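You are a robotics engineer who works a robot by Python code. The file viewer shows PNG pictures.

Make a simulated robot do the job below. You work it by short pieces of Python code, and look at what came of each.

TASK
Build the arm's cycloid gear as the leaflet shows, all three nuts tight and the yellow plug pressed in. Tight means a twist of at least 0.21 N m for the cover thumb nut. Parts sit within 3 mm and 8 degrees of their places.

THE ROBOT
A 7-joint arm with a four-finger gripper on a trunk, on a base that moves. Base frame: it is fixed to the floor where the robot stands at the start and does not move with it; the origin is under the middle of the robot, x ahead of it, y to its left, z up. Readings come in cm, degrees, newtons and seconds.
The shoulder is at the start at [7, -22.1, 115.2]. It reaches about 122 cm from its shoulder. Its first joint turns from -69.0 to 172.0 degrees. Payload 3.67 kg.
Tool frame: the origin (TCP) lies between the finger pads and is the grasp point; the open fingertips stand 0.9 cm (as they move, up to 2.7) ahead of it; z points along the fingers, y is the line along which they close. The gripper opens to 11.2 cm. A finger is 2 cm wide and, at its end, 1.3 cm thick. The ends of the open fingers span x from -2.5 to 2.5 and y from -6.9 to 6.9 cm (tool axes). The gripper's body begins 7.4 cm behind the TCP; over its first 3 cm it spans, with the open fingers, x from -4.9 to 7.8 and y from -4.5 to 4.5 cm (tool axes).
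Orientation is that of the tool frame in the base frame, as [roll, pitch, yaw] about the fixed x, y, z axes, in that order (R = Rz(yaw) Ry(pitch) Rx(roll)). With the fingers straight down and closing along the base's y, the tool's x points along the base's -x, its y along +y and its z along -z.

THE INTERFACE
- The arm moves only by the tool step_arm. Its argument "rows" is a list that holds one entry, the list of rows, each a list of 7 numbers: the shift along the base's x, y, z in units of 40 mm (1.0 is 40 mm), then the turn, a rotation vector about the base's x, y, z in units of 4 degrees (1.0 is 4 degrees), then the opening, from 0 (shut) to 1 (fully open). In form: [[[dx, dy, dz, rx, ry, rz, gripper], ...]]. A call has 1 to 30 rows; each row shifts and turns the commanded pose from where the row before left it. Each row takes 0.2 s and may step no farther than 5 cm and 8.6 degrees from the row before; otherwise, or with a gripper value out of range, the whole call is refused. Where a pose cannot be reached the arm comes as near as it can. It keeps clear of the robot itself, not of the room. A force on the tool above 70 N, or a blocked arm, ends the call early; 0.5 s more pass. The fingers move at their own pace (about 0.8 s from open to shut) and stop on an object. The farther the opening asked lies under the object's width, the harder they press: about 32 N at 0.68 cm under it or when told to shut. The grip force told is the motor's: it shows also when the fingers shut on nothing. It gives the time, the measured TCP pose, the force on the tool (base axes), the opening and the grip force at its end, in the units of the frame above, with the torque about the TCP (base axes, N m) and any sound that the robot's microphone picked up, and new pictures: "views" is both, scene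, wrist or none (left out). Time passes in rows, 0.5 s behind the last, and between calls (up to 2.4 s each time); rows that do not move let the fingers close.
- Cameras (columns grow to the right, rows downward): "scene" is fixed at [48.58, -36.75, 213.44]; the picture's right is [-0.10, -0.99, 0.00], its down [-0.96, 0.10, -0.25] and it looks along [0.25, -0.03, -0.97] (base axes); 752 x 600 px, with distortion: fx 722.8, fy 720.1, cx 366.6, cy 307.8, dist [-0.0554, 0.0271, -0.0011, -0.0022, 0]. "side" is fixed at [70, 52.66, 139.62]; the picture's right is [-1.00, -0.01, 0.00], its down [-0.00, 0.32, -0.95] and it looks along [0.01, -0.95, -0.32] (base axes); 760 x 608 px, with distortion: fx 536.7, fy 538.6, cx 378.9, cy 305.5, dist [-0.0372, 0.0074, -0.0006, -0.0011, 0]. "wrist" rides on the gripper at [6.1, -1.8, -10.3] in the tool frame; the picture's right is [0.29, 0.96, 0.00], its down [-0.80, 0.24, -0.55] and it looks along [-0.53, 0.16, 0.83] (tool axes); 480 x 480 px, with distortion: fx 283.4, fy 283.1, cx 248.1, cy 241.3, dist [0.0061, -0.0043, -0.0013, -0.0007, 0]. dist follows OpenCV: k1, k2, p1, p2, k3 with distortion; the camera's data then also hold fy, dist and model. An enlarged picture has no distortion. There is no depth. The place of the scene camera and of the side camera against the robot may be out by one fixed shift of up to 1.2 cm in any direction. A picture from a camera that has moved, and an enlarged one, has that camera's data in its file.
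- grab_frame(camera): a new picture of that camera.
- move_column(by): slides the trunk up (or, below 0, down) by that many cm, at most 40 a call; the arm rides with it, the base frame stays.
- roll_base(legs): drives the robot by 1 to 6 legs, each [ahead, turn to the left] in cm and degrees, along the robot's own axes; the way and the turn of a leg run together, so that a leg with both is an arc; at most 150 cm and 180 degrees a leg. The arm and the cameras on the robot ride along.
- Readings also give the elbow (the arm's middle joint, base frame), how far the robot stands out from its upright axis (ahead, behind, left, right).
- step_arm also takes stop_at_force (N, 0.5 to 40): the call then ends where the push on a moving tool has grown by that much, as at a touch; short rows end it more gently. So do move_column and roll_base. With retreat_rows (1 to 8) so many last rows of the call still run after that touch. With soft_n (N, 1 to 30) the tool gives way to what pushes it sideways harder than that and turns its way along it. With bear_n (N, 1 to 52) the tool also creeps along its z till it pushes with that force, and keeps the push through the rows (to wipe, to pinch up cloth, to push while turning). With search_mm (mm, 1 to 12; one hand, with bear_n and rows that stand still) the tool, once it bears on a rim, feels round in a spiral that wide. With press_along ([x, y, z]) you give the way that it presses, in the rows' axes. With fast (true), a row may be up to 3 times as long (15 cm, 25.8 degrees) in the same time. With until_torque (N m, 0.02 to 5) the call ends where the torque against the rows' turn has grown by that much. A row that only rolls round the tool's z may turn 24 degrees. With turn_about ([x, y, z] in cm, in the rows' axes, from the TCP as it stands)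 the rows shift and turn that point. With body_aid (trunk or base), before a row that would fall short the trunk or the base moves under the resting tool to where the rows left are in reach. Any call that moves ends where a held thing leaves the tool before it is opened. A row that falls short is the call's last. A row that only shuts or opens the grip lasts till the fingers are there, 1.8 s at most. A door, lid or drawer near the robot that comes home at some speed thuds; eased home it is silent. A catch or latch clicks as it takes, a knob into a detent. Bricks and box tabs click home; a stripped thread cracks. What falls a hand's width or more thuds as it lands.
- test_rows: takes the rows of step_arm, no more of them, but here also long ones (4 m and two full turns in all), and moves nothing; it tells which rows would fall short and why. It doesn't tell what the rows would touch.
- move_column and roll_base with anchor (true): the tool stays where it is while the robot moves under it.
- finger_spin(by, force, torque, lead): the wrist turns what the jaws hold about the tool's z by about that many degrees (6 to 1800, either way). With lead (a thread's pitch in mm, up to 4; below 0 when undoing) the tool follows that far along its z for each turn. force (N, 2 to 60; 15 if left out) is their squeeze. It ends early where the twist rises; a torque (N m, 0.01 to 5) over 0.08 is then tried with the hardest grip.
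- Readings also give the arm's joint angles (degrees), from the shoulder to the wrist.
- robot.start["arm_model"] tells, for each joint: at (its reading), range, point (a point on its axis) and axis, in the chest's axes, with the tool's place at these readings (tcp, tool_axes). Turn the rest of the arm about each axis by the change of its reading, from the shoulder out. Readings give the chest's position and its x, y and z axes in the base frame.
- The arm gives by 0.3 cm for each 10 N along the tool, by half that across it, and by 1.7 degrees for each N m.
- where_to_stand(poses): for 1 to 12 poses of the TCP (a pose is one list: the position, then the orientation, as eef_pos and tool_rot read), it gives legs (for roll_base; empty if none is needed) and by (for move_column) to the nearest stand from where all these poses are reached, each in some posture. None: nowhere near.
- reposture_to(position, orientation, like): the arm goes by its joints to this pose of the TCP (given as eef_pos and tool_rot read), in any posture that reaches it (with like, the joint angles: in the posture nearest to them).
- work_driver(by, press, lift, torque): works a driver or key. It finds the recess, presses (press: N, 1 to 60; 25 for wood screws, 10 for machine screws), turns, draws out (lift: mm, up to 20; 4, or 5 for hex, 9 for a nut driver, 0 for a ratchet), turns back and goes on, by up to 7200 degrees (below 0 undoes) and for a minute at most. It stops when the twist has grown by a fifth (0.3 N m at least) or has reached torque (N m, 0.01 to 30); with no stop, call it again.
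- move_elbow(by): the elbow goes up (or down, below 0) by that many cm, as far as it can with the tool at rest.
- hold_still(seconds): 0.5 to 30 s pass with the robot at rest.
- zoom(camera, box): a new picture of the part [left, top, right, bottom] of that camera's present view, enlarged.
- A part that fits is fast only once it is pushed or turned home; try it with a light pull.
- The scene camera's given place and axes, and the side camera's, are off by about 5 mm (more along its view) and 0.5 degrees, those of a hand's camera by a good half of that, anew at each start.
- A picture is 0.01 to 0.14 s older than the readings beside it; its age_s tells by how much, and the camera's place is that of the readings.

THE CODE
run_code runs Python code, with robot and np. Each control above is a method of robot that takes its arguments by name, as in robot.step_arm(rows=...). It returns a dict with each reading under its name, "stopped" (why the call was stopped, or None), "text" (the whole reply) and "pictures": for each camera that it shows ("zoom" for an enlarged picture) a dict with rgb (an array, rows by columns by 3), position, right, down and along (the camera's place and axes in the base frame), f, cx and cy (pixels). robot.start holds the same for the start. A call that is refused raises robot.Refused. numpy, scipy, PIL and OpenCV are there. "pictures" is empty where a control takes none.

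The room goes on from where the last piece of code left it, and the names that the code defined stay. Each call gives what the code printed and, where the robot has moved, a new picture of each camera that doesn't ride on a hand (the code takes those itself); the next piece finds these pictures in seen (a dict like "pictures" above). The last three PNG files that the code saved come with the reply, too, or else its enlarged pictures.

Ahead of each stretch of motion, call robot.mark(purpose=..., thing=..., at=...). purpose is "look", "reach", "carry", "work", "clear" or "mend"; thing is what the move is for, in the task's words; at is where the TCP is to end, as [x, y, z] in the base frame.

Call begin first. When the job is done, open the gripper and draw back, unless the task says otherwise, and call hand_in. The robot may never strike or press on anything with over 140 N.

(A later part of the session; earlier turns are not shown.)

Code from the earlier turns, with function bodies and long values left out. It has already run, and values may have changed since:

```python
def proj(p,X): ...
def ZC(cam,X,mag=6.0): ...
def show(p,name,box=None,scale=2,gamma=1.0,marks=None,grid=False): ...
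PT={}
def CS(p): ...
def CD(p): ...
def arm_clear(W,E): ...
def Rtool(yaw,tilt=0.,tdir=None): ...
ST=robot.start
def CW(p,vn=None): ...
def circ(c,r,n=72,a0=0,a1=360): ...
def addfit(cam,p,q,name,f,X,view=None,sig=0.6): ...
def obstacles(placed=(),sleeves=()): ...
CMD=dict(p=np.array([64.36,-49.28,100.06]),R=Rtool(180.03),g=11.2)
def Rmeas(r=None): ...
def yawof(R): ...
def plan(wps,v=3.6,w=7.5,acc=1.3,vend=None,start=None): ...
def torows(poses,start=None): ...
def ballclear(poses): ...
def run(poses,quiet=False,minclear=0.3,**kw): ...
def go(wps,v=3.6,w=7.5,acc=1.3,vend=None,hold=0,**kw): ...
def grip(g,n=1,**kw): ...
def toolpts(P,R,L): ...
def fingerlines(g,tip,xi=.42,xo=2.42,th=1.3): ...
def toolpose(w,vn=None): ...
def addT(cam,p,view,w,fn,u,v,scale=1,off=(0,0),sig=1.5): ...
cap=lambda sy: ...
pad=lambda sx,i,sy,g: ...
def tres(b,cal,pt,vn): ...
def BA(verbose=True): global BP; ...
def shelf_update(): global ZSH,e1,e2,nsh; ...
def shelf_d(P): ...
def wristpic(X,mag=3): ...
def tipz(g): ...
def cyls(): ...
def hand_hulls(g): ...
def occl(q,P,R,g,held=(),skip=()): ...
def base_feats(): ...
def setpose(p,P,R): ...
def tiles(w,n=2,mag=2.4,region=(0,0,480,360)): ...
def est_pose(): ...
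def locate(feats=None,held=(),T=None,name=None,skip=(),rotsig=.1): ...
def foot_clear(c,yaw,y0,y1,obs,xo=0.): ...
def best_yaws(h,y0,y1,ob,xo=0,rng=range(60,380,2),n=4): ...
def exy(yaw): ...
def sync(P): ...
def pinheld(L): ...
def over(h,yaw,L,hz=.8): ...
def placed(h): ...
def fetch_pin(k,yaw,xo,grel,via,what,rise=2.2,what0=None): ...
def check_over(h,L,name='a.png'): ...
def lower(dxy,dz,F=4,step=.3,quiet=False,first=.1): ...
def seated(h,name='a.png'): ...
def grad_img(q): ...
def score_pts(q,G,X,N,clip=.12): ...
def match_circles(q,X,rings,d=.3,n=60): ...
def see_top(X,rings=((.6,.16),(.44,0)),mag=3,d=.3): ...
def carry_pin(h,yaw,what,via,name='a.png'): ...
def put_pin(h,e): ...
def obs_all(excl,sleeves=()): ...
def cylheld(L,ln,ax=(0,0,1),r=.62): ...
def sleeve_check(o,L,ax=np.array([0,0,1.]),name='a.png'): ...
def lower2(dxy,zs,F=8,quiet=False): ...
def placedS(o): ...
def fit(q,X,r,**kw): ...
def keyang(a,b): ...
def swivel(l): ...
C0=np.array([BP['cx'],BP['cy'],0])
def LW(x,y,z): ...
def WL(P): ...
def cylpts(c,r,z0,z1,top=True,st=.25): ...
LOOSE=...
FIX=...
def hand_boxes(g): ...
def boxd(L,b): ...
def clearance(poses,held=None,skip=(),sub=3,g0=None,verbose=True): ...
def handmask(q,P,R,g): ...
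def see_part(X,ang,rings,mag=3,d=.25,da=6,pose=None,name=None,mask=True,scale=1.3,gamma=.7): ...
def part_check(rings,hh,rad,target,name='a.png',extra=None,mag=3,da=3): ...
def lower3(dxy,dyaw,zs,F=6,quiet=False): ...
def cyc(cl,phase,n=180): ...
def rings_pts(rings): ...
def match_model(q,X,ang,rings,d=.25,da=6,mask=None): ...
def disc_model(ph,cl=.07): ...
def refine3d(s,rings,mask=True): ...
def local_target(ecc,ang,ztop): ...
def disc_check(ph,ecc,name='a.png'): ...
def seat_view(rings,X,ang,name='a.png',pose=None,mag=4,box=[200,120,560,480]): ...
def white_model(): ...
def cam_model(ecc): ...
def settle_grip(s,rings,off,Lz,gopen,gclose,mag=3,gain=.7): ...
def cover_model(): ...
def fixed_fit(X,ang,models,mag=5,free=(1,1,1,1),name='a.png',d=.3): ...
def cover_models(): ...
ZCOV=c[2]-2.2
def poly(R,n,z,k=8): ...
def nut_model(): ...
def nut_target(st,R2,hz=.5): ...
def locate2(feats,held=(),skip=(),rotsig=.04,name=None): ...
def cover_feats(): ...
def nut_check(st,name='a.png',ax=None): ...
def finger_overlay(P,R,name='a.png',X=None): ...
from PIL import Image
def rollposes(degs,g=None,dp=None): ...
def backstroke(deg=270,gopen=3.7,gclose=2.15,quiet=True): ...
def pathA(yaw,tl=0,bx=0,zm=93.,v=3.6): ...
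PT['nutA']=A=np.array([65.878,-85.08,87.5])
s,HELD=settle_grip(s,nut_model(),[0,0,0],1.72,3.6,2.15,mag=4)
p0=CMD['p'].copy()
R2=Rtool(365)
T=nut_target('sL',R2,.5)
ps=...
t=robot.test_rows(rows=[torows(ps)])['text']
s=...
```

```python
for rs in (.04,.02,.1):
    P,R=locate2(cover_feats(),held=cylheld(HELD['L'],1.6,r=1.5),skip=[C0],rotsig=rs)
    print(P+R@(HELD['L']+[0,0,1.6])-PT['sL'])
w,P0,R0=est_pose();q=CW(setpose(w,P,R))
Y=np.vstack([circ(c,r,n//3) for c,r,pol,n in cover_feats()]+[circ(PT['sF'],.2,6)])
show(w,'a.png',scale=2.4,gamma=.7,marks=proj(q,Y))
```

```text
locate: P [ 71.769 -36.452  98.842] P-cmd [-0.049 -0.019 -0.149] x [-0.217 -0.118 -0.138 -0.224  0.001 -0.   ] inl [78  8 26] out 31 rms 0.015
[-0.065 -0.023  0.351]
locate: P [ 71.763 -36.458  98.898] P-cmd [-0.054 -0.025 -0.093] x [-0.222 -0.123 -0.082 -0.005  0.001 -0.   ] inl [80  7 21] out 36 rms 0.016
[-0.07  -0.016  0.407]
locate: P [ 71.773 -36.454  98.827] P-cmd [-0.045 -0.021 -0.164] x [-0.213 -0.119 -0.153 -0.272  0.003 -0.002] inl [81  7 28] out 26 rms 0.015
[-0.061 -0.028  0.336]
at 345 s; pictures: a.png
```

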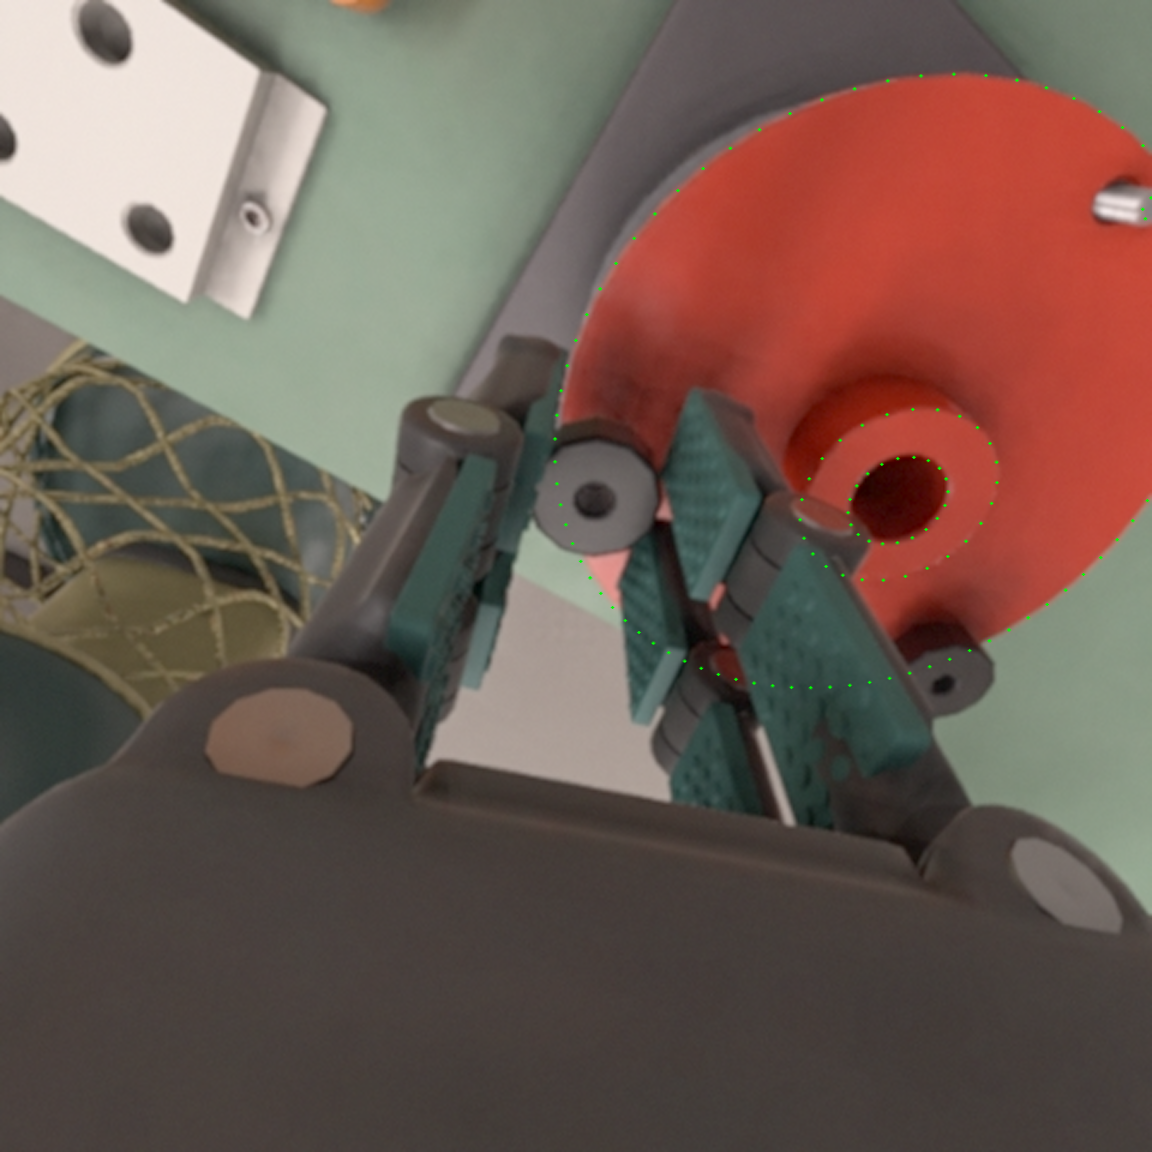

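```python
r=lower3((0.01,0.02),0,[.25,.5,.7,.9,1.05,1.2,1.3],F=5)
e,s=nut_check('sL')
```

```text
t 346.9 pos [71.88, -36.38, 97.7] rot [-179.9, 0.1, 5.4] F [0.8, -4.6, 2.7] T [-0.11, -0.03, -0.04] gap 2.53 gf 15.6 elb [37.9, -68.41, 107.7] j [121.3, 66.0, 81.0, 112.4, -70.5, -103.4, -137.8] stop None
    ["joints allow a turn about the tool's z of: [310.0, -30.0]"]
    meas-cmd [0.052 0.033 0.008] [0.091 0.109 0.4  ]
locate: P [ 71.719 -36.468  97.678] P-cmd [-0.109 -0.055 -0.014] x [-0.223 -0.093  0.043  0.007  0.001 -0.   ] inl [62  6 20] out 38 rms 0.013
seen [ 0.    -0.005  0.   ] ang -248.54 (-0.85) score 0.226 in tool [-0.031  0.012  1.761] rel yaw -253.98
nut bottom - stud top [-0.105 -0.04  -0.814]
at 347 s; pictures: scene, side, a.png
```

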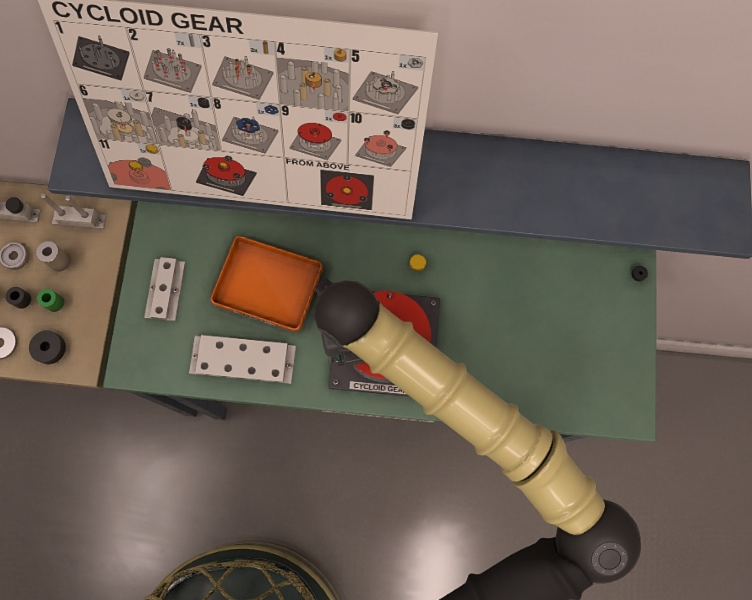

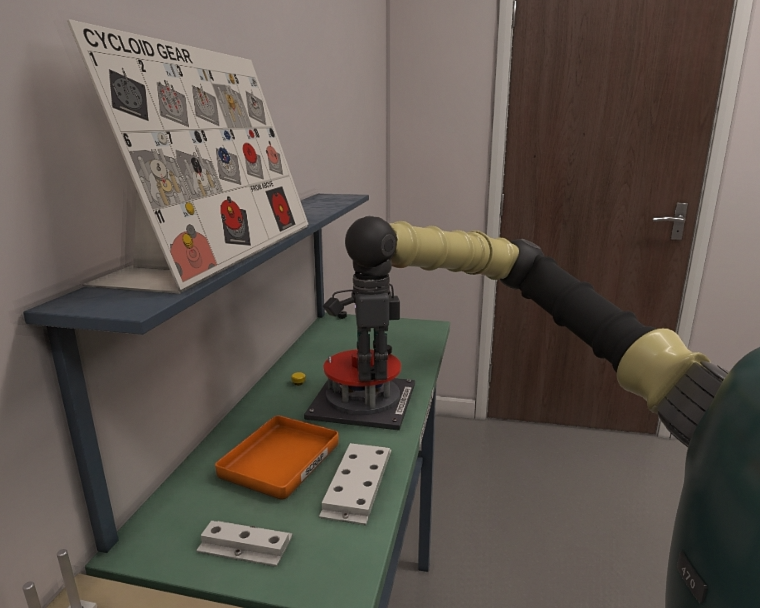

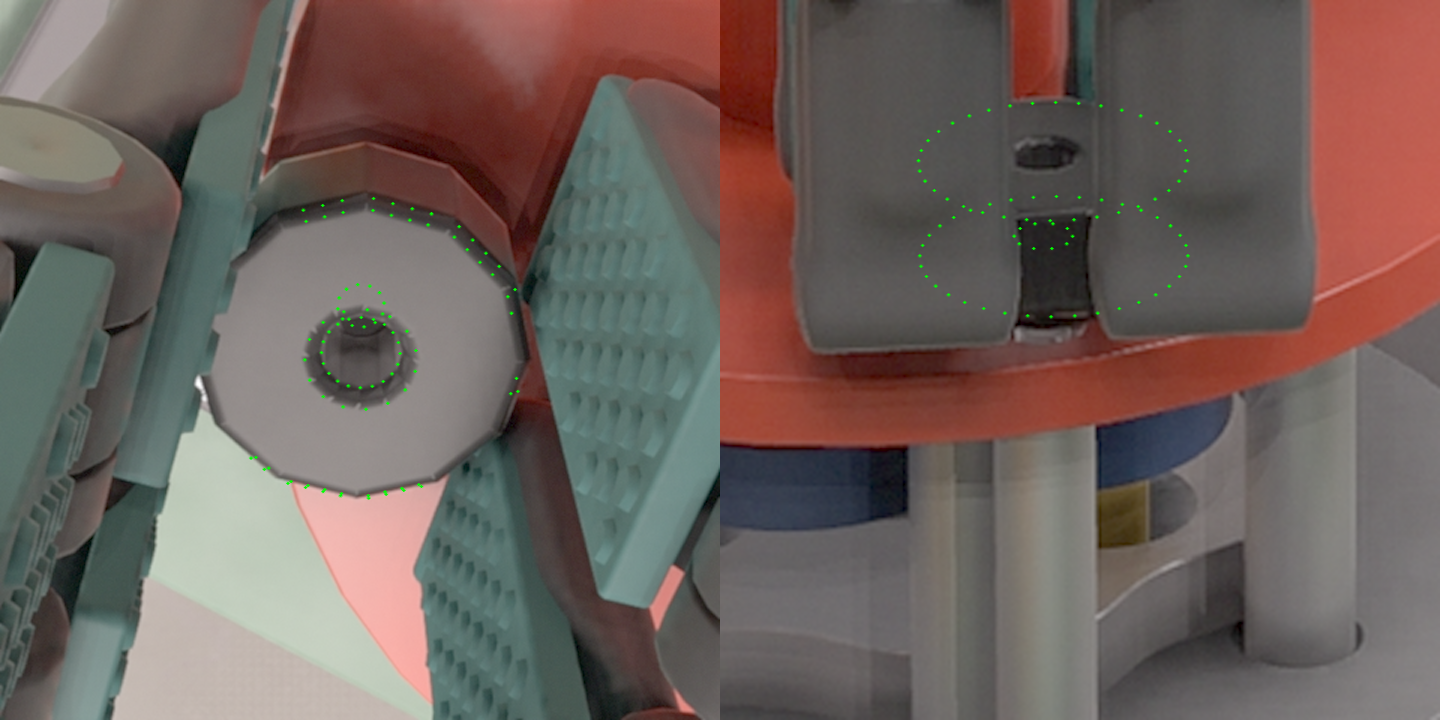

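```python
robot.mark(purpose='work',thing='the second thumb nut',at=[71.83,-36.45,97.45])
run([(CMD['p']+[0,-.05,0],CMD['R'],CMD['g'])],quiet=True) if False else None
ps=rollposes([0,10]+[20]*13+[12,8]);ps=[(p+[0,-.05,0],R,g) for p,R,g in ps]
try:
    r=run(ps,bear_n=4,until_torque=0.2)
except robot.Refused as ex:
    print(ex)
print(yawof(CMD['R']),CMD['p'])
e,s=nut_check('sL')
```

```text
t 351.5 pos [71.82, -36.38, 97.66] rot [-180.0, 0.2, 75.1] F [0.1, -2.0, 4.9] T [-0.05, -0.01, 0.04] gap 2.53 gf 15.1 elb [33.05, -64.77, 120.7] j [152.8, 57.3, 40.1, 112.4, -60.4, -86.7, 144.9] stop None
    ["joints allow a turn about the tool's z of: [100.0, -320.0]"]
74.99999999999997 [ 71.82 -36.38  97.66]
locate: P [ 71.521 -36.25   98.082] P-cmd [-0.299  0.13   0.422] x [-0.369  0.014  0.489 -0.    -0.001 -0.   ] inl [30  0  0] out 6 rms 0.011
seen [0.03 0.01 0.  ] ang -180.82 (-2.85) score 0.171 in tool [-0.013  0.033  1.761] rel yaw -255.98
nut bottom - stud top [-0.24   0.166 -0.41 ]
at 351 s; pictures: scene, side, a.png
```

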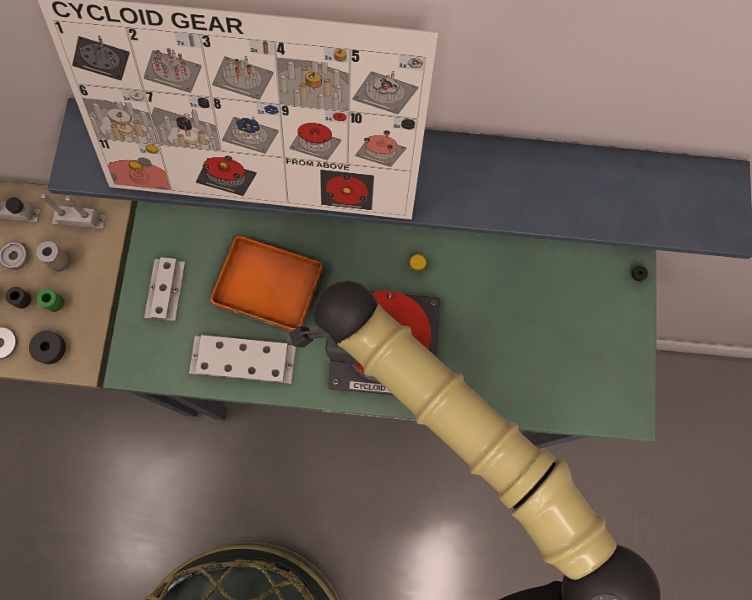

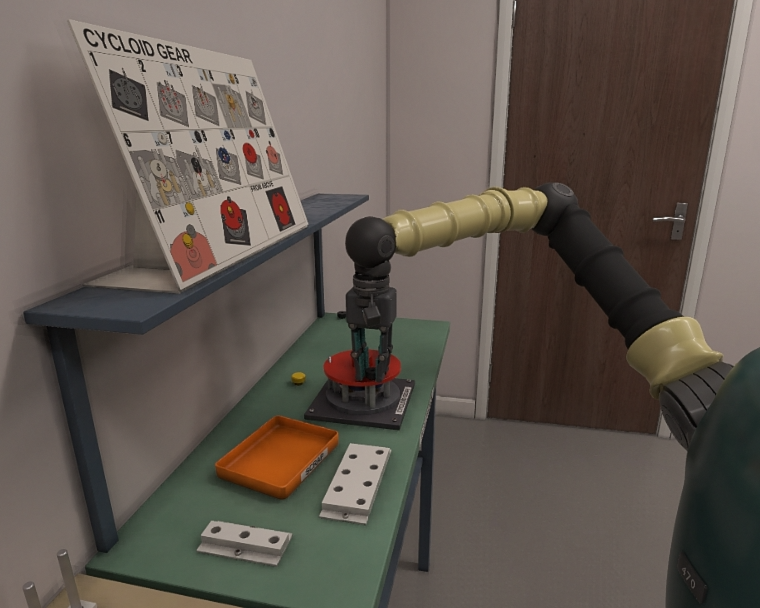

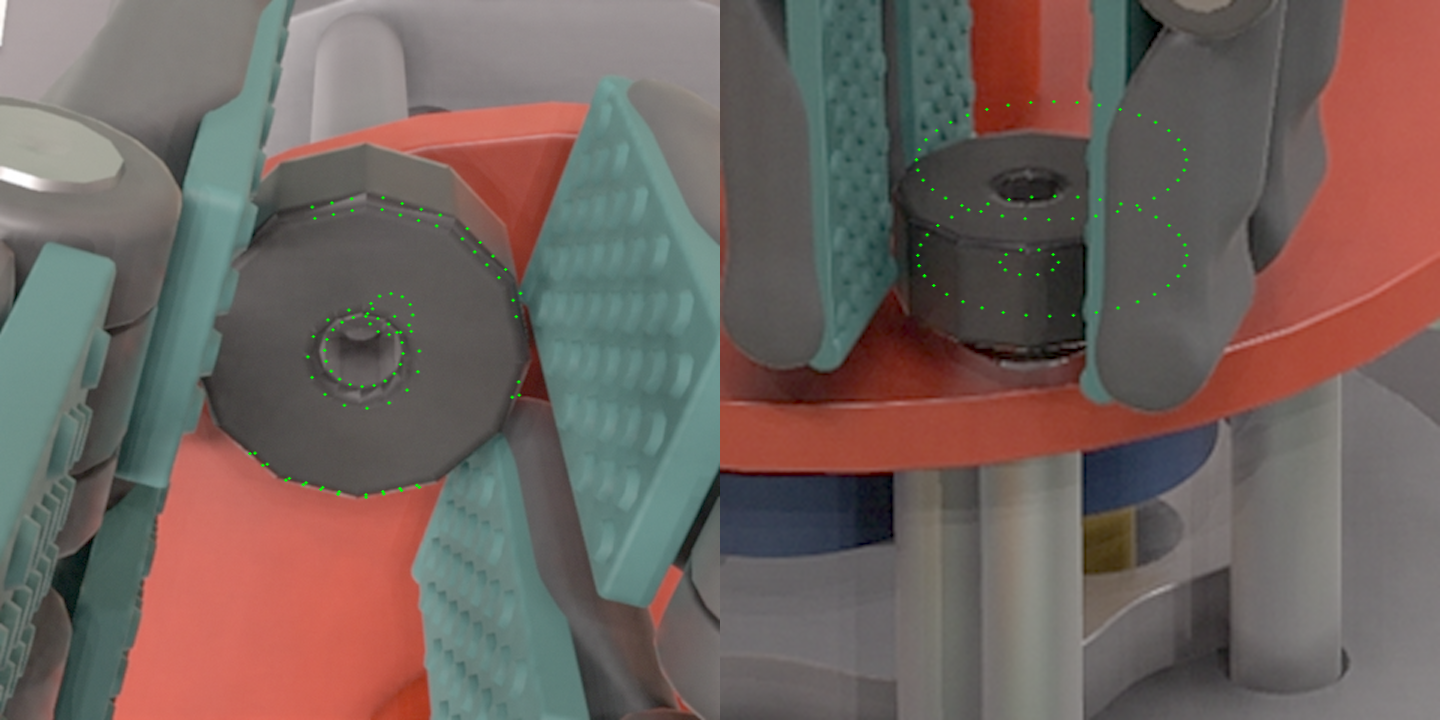

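```python
TURN=290
def fwd(degs,tq=0.12):
    global TURN
    y0=yawof(CMD['R']);r=run(rollposes(degs),until_torque=tq)
    d=(y0-yawof(CMD['R']))%360;TURN+=d;print('turned',d,'total',TURN);return r
for k in range(2):
    backstroke(300,quiet=False)
    r=fwd([10]+[20]*14+[10],.15)
    if r['stopped']: break
Sd=ZC('side',PT['sL']+[0,0,0]);Wz=robot.grab_frame(camera='wrist')['pictures']['wrist']
Image.fromarray(np.hstack([show(Wz,None,scale=1.5,gamma=.6),show(Sd,None,box=[260,180,500,420],scale=3,gamma=.55)])).save('a.png')
```

```text
t 356.9 pos [71.85, -36.41, 97.29] rot [180.0, 0.2, 15.4] F [-0.8, -1.0, 0.7] T [-0.01, 0.04, 0.0] gap 2.55 gf 15.5 elb [36.73, -67.6, 111.02] j [131.0, 64.9, 68.9, 112.4, -68.3, -99.1, -149.5] stop None
    ['mean force: [-1.57, -2.13, 0.2]', "joints allow a turn about the tool's z of: [360.0, -20.0]"]
    meas-cmd [ 0.03 -0.03 -0.37] [-0.052  0.193  0.4  ]
t 360.4 pos [71.88, -36.33, 97.39] rot [180.0, -0.1, 75.2] F [-1.1, 2.7, 0.0] T [0.01, -0.02, 0.02] gap 2.52 gf 15.1 elb [33.07, -64.89, 120.62] j [152.5, 57.7, 40.2, 112.7, -60.7, -86.5, 145.0] stop None
    ["joints allow a turn about the tool's z of: [100.0, -320.0]"]
    meas-cmd [ 0.06  0.05 -0.27] [ 0.097 -0.026  0.2  ]
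turned 300.0 total 590.0
t 364.8 pos [71.93, -36.29, 97.52] rot [-179.8, 0.2, 15.2] F [-1.8, -2.1, -0.4] T [-0.05, 0.01, 0.0] gap 2.53 gf 16.0 elb [36.94, -68.05, 110.48] j [129.8, 65.1, 70.3, 112.4, -68.5, -99.5, -149.1] stop None
    ['mean force: [-1.86, -0.87, 0.91]', "joints allow a turn about the tool's z of: [360.0, -20.0]"]
    meas-cmd [ 0.11  0.09 -0.14] [0.141 0.245 0.2  ]
t 368.6 pos [71.86, -36.28, 97.43] rot [-179.9, -0.1, 75.1] F [-1.3, -1.6, 1.1] T [-0.04, -0.05, 0.02] gap 2.51 gf 15.3 elb [33.22, -64.9, 120.64] j [152.5, 57.6, 40.3, 112.6, -60.5, -86.6, 145.2] stop None
    ["joints allow a turn about the tool's z of: [100.0, -320.0]"]
    meas-cmd [ 0.04  0.1  -0.23] [0.122 0.071 0.1  ]
turned 300.0 total 890.0
at 369 s; pictures: scene, side, a.png
```

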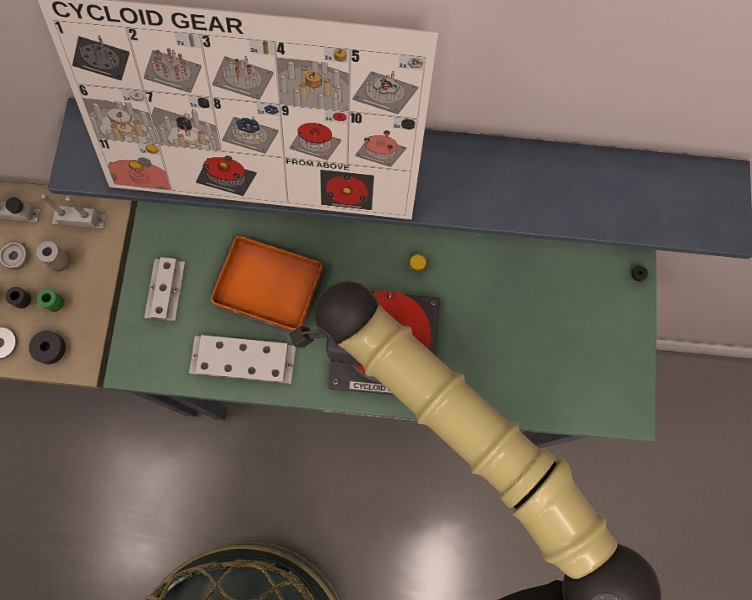

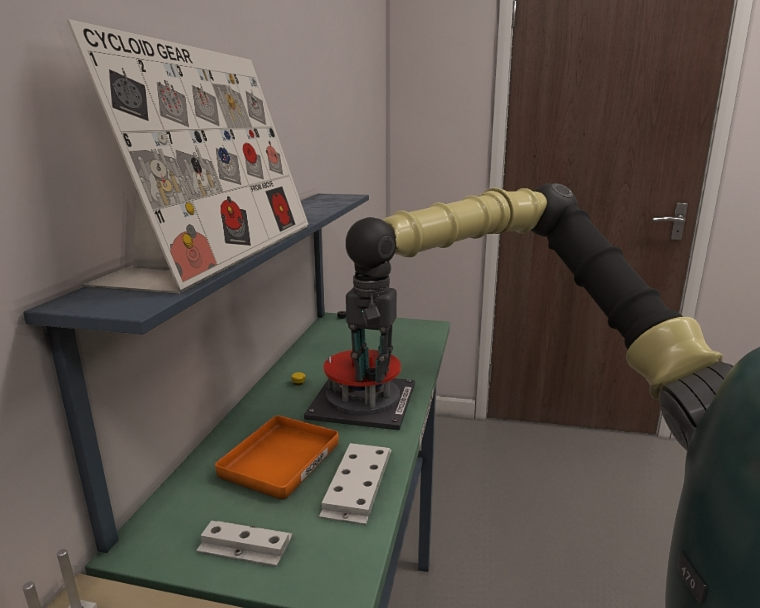

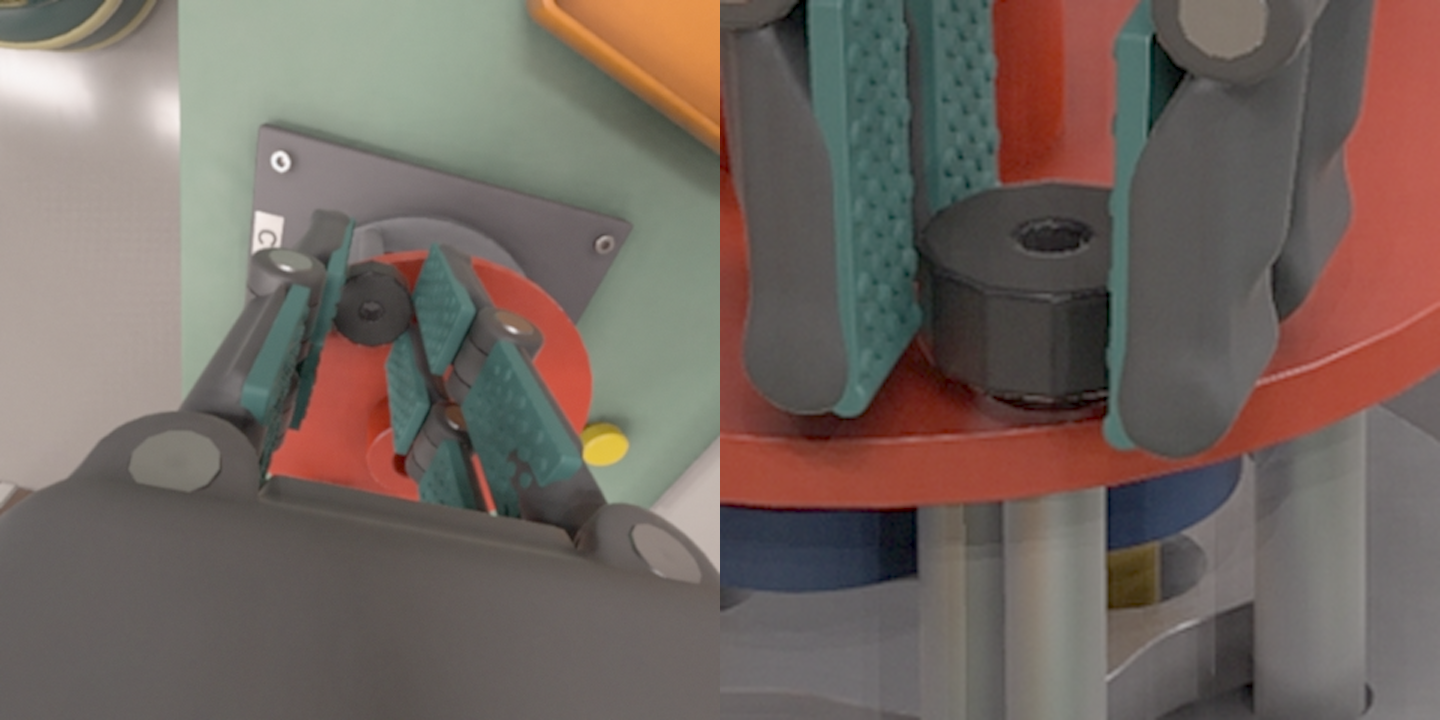

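```python
backstroke(300)
r=fwd([8]+[14]*8+[11]*15,.1)
if r['stopped']:
    r=run(rollposes([0]+[2.5]*6+[0,0],g=1.7),until_torque=0.55)
print(yawof(CMD['R']))
Sd=ZC('side',PT['sL']+[0,0,0]);Wz=robot.grab_frame(camera='wrist')['pictures']['wrist']
Image.fromarray(np.hstack([show(Wz,None,scale=1.5,gamma=.6),show(Sd,None,box=[260,180,500,420],scale=3,gamma=.55)])).save('a.png')
```

```text
t 377.0 pos [71.86, -36.29, 97.39] rot [-180.0, 0.0, 173.6] F [-1.2, -1.2, 1.4] T [-0.03, -0.02, -0.11] gap 2.51 gf 15.0 elb [34.31, -66.54, 116.58] j [144.7, 61.4, 51.3, 112.5, -64.1, -92.1, 49.3] stop stopped in row 18: the torque grew by the amount asked; the commanded pose is now the measured one
    ["joints allow a turn about the tool's z of: [200.0, -220.0]", 'stopped in row 18: the torque grew by the amount asked; the commanded pose is now the measured one']
turned 201.39999999999998 total 1091.4
t 380.0 pos [71.87, -36.29, 97.39] rot [-179.8, -0.2, 159.2] F [-1.9, -3.2, -0.1] T [0.09, -0.07, 0.2] gap 2.51 gf 30.4 elb [34.4, -66.54, 117.17] j [145.8, 60.9, 49.8, 112.4, -63.5, -91.5, 63.4] stop None
    ['mean force: [-1.79, -1.57, -0.06]', "joints allow a turn about the tool's z of: [190.0, -240.0]"]
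    meas-cmd [0.01 0.   0.  ] [-0.115  0.259  0.6  ]
158.6
at 380 s; pictures: scene, side, a.png
```

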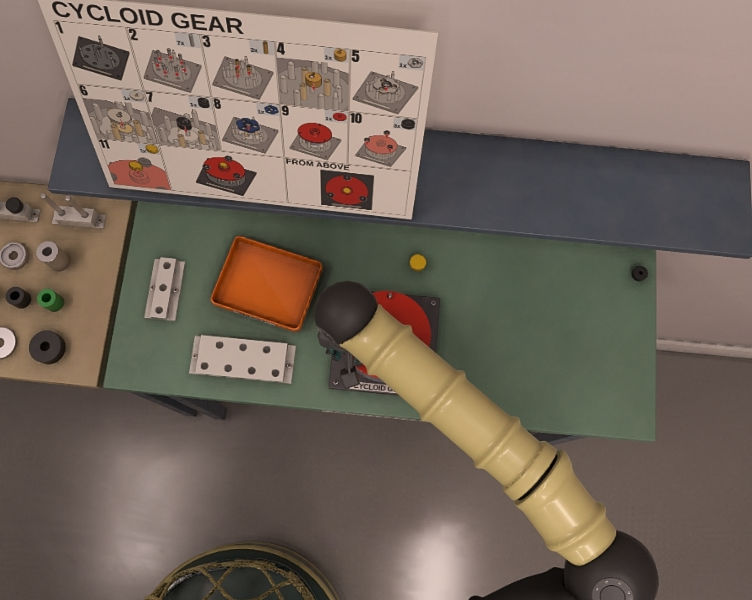

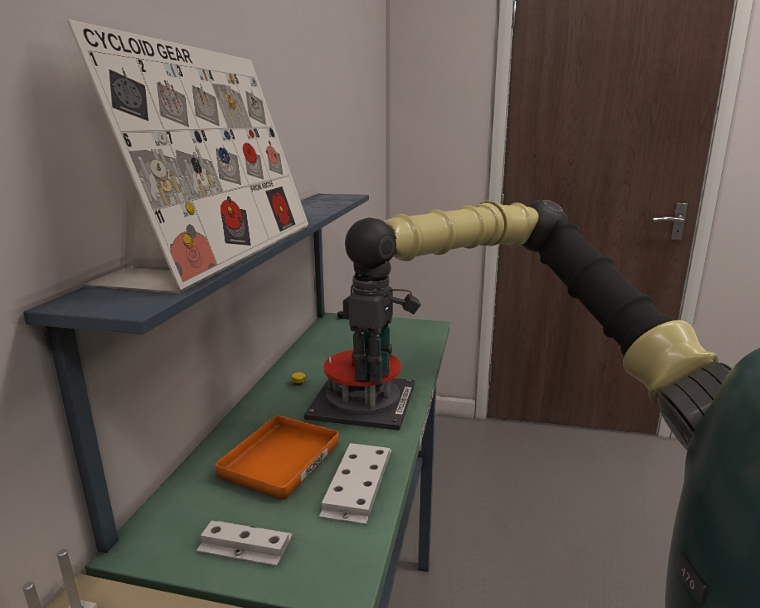

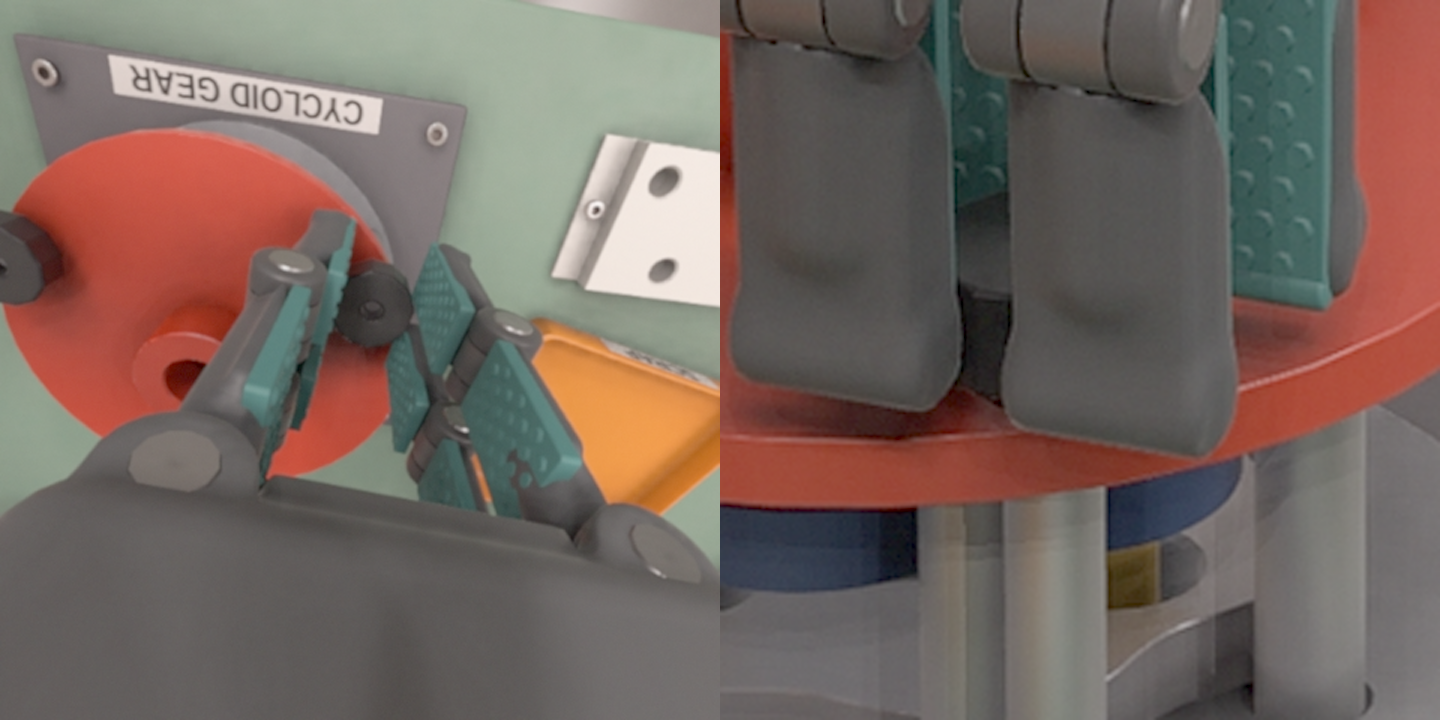

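```python
r=run(rollposes([1.8]*4+[0,0]))
print(yawof(CMD['R']))
# look at the third nut, the shelf leg and the plug while standing
B=PT['nutB'];S1=ZC('scene',B);S2=ZC('side',B+[3,0,3],4);q1=CS(S1)
c,a,sc,Y=match_model(q1,B,0,nut_model(),.25,15);print(c,a,sc,WL(c))
L=FIX['leg'];print(np.array([WL(x) for x in L]).min(0),np.array([WL(x) for x in L]).max(0))
Image.fromarray(np.hstack([show(S1,None,box=[256,180,496,420],scale=2.5,gamma=.6,marks=proj(q1,Y[::3])),show(S2,None,box=[0,0,760,600],scale=1,gamma=.6,marks=proj(CD(S2),L))])).save('a.png')
```

```text
t 381.3 pos [71.86, -36.28, 97.39] rot [-179.9, 0.2, 152.5] F [-1.9, -2.0, 0.4] T [-0.05, -0.03, 0.41] gap 2.51 gf 30.2 elb [34.45, -66.2, 116.94] j [145.9, 60.9, 49.7, 112.6, -63.8, -91.3, 70.3] stop None
    ['mean force: [-0.97, -2.6, 0.74]', "joints allow a turn about the tool's z of: [180.0, -250.0]"]
    meas-cmd [0.   0.01 0.  ] [-0.182 -0.129  1.1  ]
151.4
[ 81.603 -91.111  87.495] -10.0 0.2006930716483443 [ 17.497 -45.68   87.495]
[ 22.8 -46.5  86. ] [ 24.5 -44.5 119. ]
at 381 s; pictures: scene, side, a.png
```

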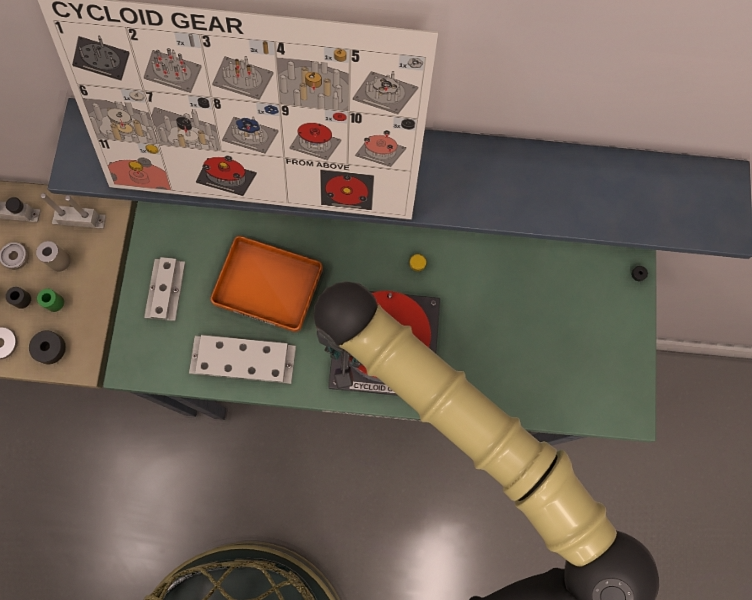

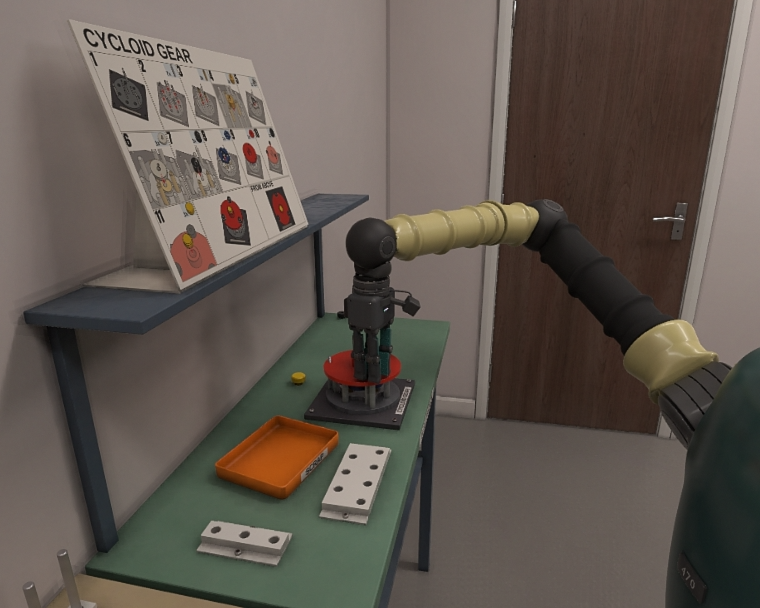

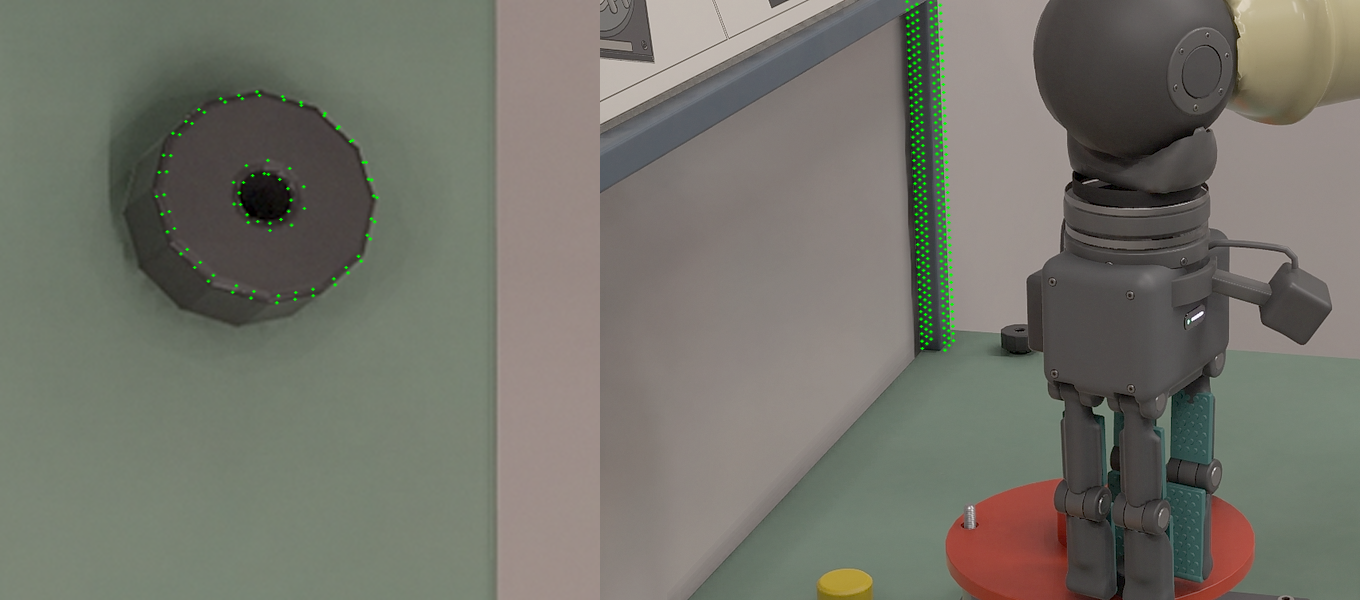

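```python
FIX['nutL']=cylpts(PT['sL'][:2],1.4,ZCOV,ZCOV+1.6,True)
PT['nutB']=B=np.array([81.60,-91.11,87.495])
TILT=6.5
RB=Rtool(155,TILT,155);LZ=2.3
GB=B-[0,0,.5]-RB@[0,0,LZ];print(GB)
p0=CMD['p'].copy()
HB=GB+[0,0,1.4]+np.r_[.3*exy(155)[:2],0]
ps=[(p0,CMD['R'],3.7)]+plan([(p0+[0,0,2.0],None,3.9),(p0+[-.6,-4,3.4],Rtool(152,1,155),4.2),(np.r_[70.5,-53,100],Rtool(153,3,155),4.2),(np.r_[70.5,-72,94],Rtool(154,5.5,155),4.2),(np.r_[74.5,-85.5,91.6],RB,4.2),(HB+np.r_[2.5*exy(160)[:2],.6],RB,4.2),(HB,RB,4.2)],v=3.8,vend=.6)
clearance(ps);print([round(ballclear([p]),2) for p in ps])
ps2=ps+[(GB,RB,3.6)];clearance(ps2)
print(robot.test_rows(rows=[torows(ps2)])['text'])
Image.fromarray(show(seen['scene'],None,scale=.3)).save('a.png')
```

```text
[ 81.364 -91.     89.28 ]
n 21 ball 0.92 hand [(0, 0.34, 'nutL'), (1, 0.44, 'nutL'), (2, 0.47, 'hubtop')] held []
[np.float64(8.78), np.float64(8.79), np.float64(9.03), np.float64(9.08), np.float64(8.83), np.float64(8.48), np.float64(8.0), np.float64(7.39), np.float64(6.79), np.float64(6.24), np.float64(5.77), np.float64(5.45), np.float64(5.07), np.float64(4.2), np.float64(3.07), np.float64(1.98), np.float64(1.11), np.float64(0.92), np.float64(1.12), np.float64(1.45), np.float64(1.62)]
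n 22 ball 0.92 hand [(0, 0.34, 'nutL'), (1, 0.44, 'nutL'), (2, 0.47, 'hubtop'), (21, 0.41, 'nutB')] held []
every row is in reach
at 381 s; pictures: scene, side, a.png
```

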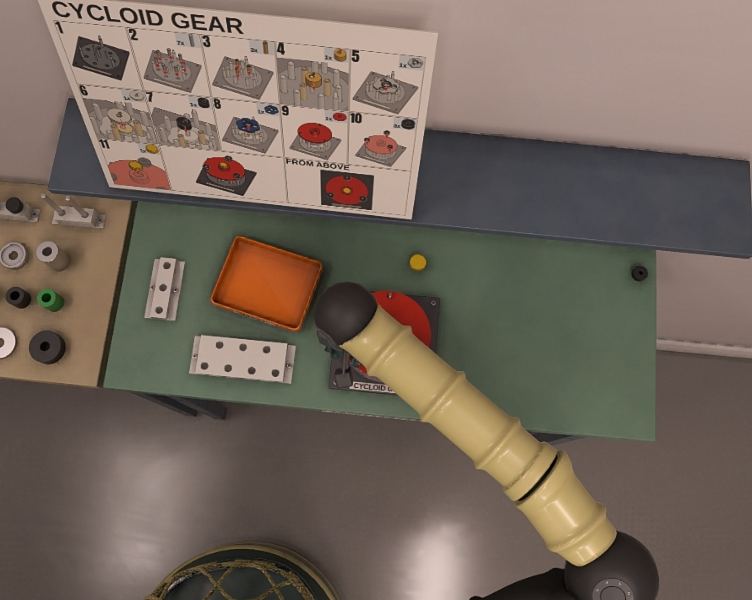

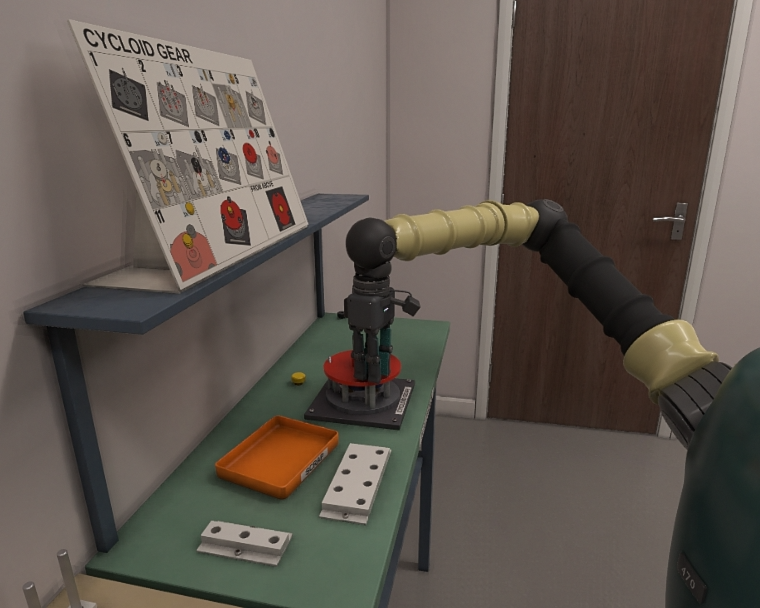

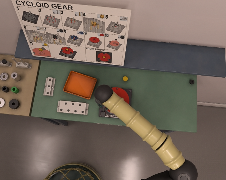

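```python
ps=[(p0,CMD['R'],3.7)]+plan([(p0+[0,0,2.6],None,3.9),(p0+[-.8,-4,3.8],Rtool(152,1,155),4.2),(np.r_[70.5,-53,100],Rtool(153,3,155),4.2),(np.r_[70.5,-72,93.6],Rtool(154,5.5,155),4.2),(np.r_[74.5,-85.5,91.1],RB,4.2),(HB+np.r_[2.5*exy(160)[:2],.2],RB,4.2),(HB,RB,4.2)],v=3.8,vend=.6)
clearance(ps);t=robot.test_rows(rows=[torows(ps)])['text'];print(t)
assert t.startswith('every')
robot.mark(purpose='clear',thing='the second thumb nut',at=[float(x) for x in ps[2][0]])
run(ps[:1],quiet=True)
robot.mark(purpose='reach',thing='the third thumb nut',at=[float(x) for x in GB])
run(ps[1:])
print('arm',arm_clear(CMD['p']-22.15*CMD['R'][:,2],np.array(ST['elbow'])))
s=see_part(B,-10,nut_model(),mag=4,d=.4,da=6,name='a.png',gamma=.55)
```

```text
n 21 ball 1.36 hand [(0, 0.34, 'nutL'), (1, 0.44, 'nutL'), (2, 0.67, 'hubtop')] held []
every row is in reach
t 387.8 pos [81.09, -91.26, 90.89] rot [-179.8, 6.7, 154.9] F [0.4, -0.3, 0.6] T [-0.01, 0.01, 0.02] gap 4.22 gf 0.0 elb [35.04, -69.44, 109.37] j [135.1, 66.9, 41.3, 54.5, -75.4, -87.6, 5.9] stop None
    ["joints allow a turn about the tool's z of: [170.0, -170.0]"]
    meas-cmd [-0.002 -0.387  0.21 ] [-0.265 -0.097 -0.123]
arm 1.6221881506025593
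seen [0.066 0.091 0.   ] ang -9.20 (0.80) score 0.163 in tool [-0.037  0.39   3.403] rel yaw -164.17
at 388 s; pictures: scene, side, a.png
```

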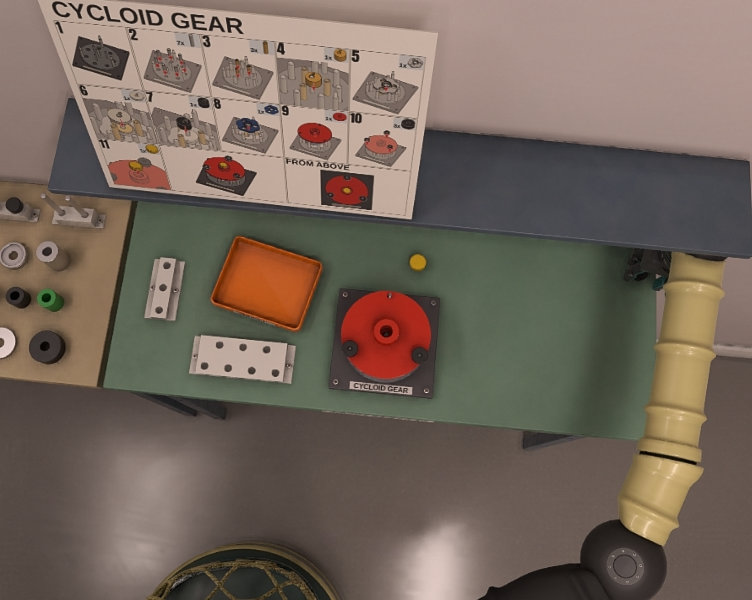

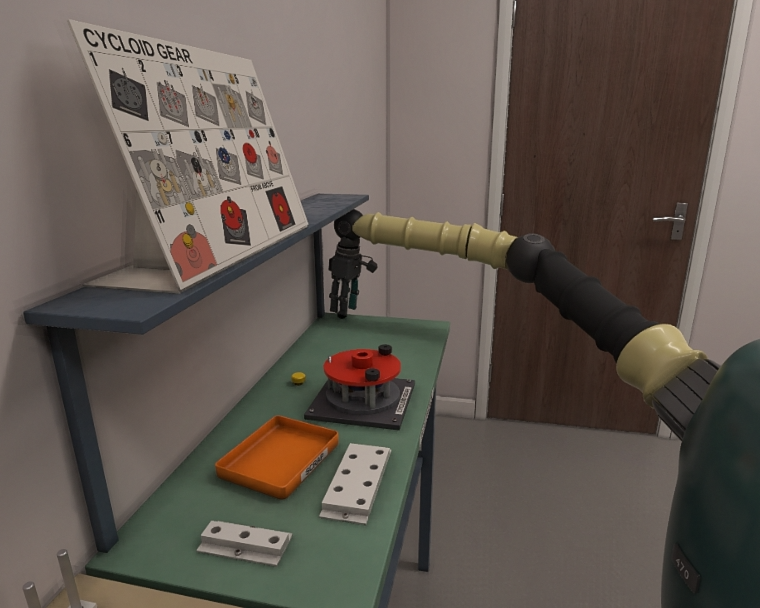

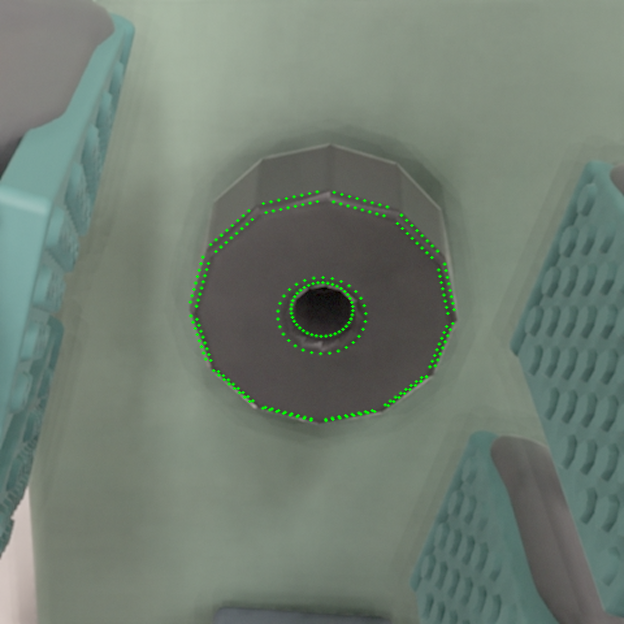

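```python
s,HELD=settle_grip(s,nut_model(),[0,0,-.5],LZ,3.8,2.15,mag=4,gain=.8)
print(HELD, 'axis in tool',s['R'].T@[0,0,-1])
AX=s['R'].T@np.array([0,0,-1.])
show(s['W'],'a.png',scale=1.6,gamma=.45,marks=proj(s['q'],s['Y'][::3]))
```

```text
refined L [0.019 0.384 3.267] ang -8.65 score 0.188
seen [-0.061  0.056  0.   ] ang -8.57 (0.63) score 0.157 in tool [-0.166 -0.018  1.78 ] rel yaw -163.63
refined L [-0.144 -0.025  1.737] ang -8.49 score 0.162
trim [ 0.074 -0.056  0.056]
t 390.5 pos [81.22, -90.79, 89.25] rot [-179.7, 6.2, 155.0] F [-0.7, -0.4, 0.3] T [0.0, -0.02, 0.0] gap 2.67 gf 19.0 elb [34.67, -69.39, 109.2] j [134.5, 67.1, 40.7, 55.6, -75.1, -86.6, 6.7] stop None
    ['mean force: [0.0, 0.06, 0.27]', "joints allow a turn about the tool's z of: [170.0, -170.0]"]
    meas-cmd [-0.155 -0.151  0.098] [-0.143  0.398 -0.033]
seen [-0.016  0.021  0.   ] ang -7.93 (0.63) score 0.160 in tool [-0.192 -0.015  1.724] rel yaw -162.97
refined L [-0.155 -0.021  1.655] ang -7.80 score 0.166
{'L': array([-0.173, -0.018,  1.689]), 'rel': np.float64(-162.9028343280731)} axis in tool [0.112 0.006 0.994]
at 391 s; pictures: scene, side, a.png
```

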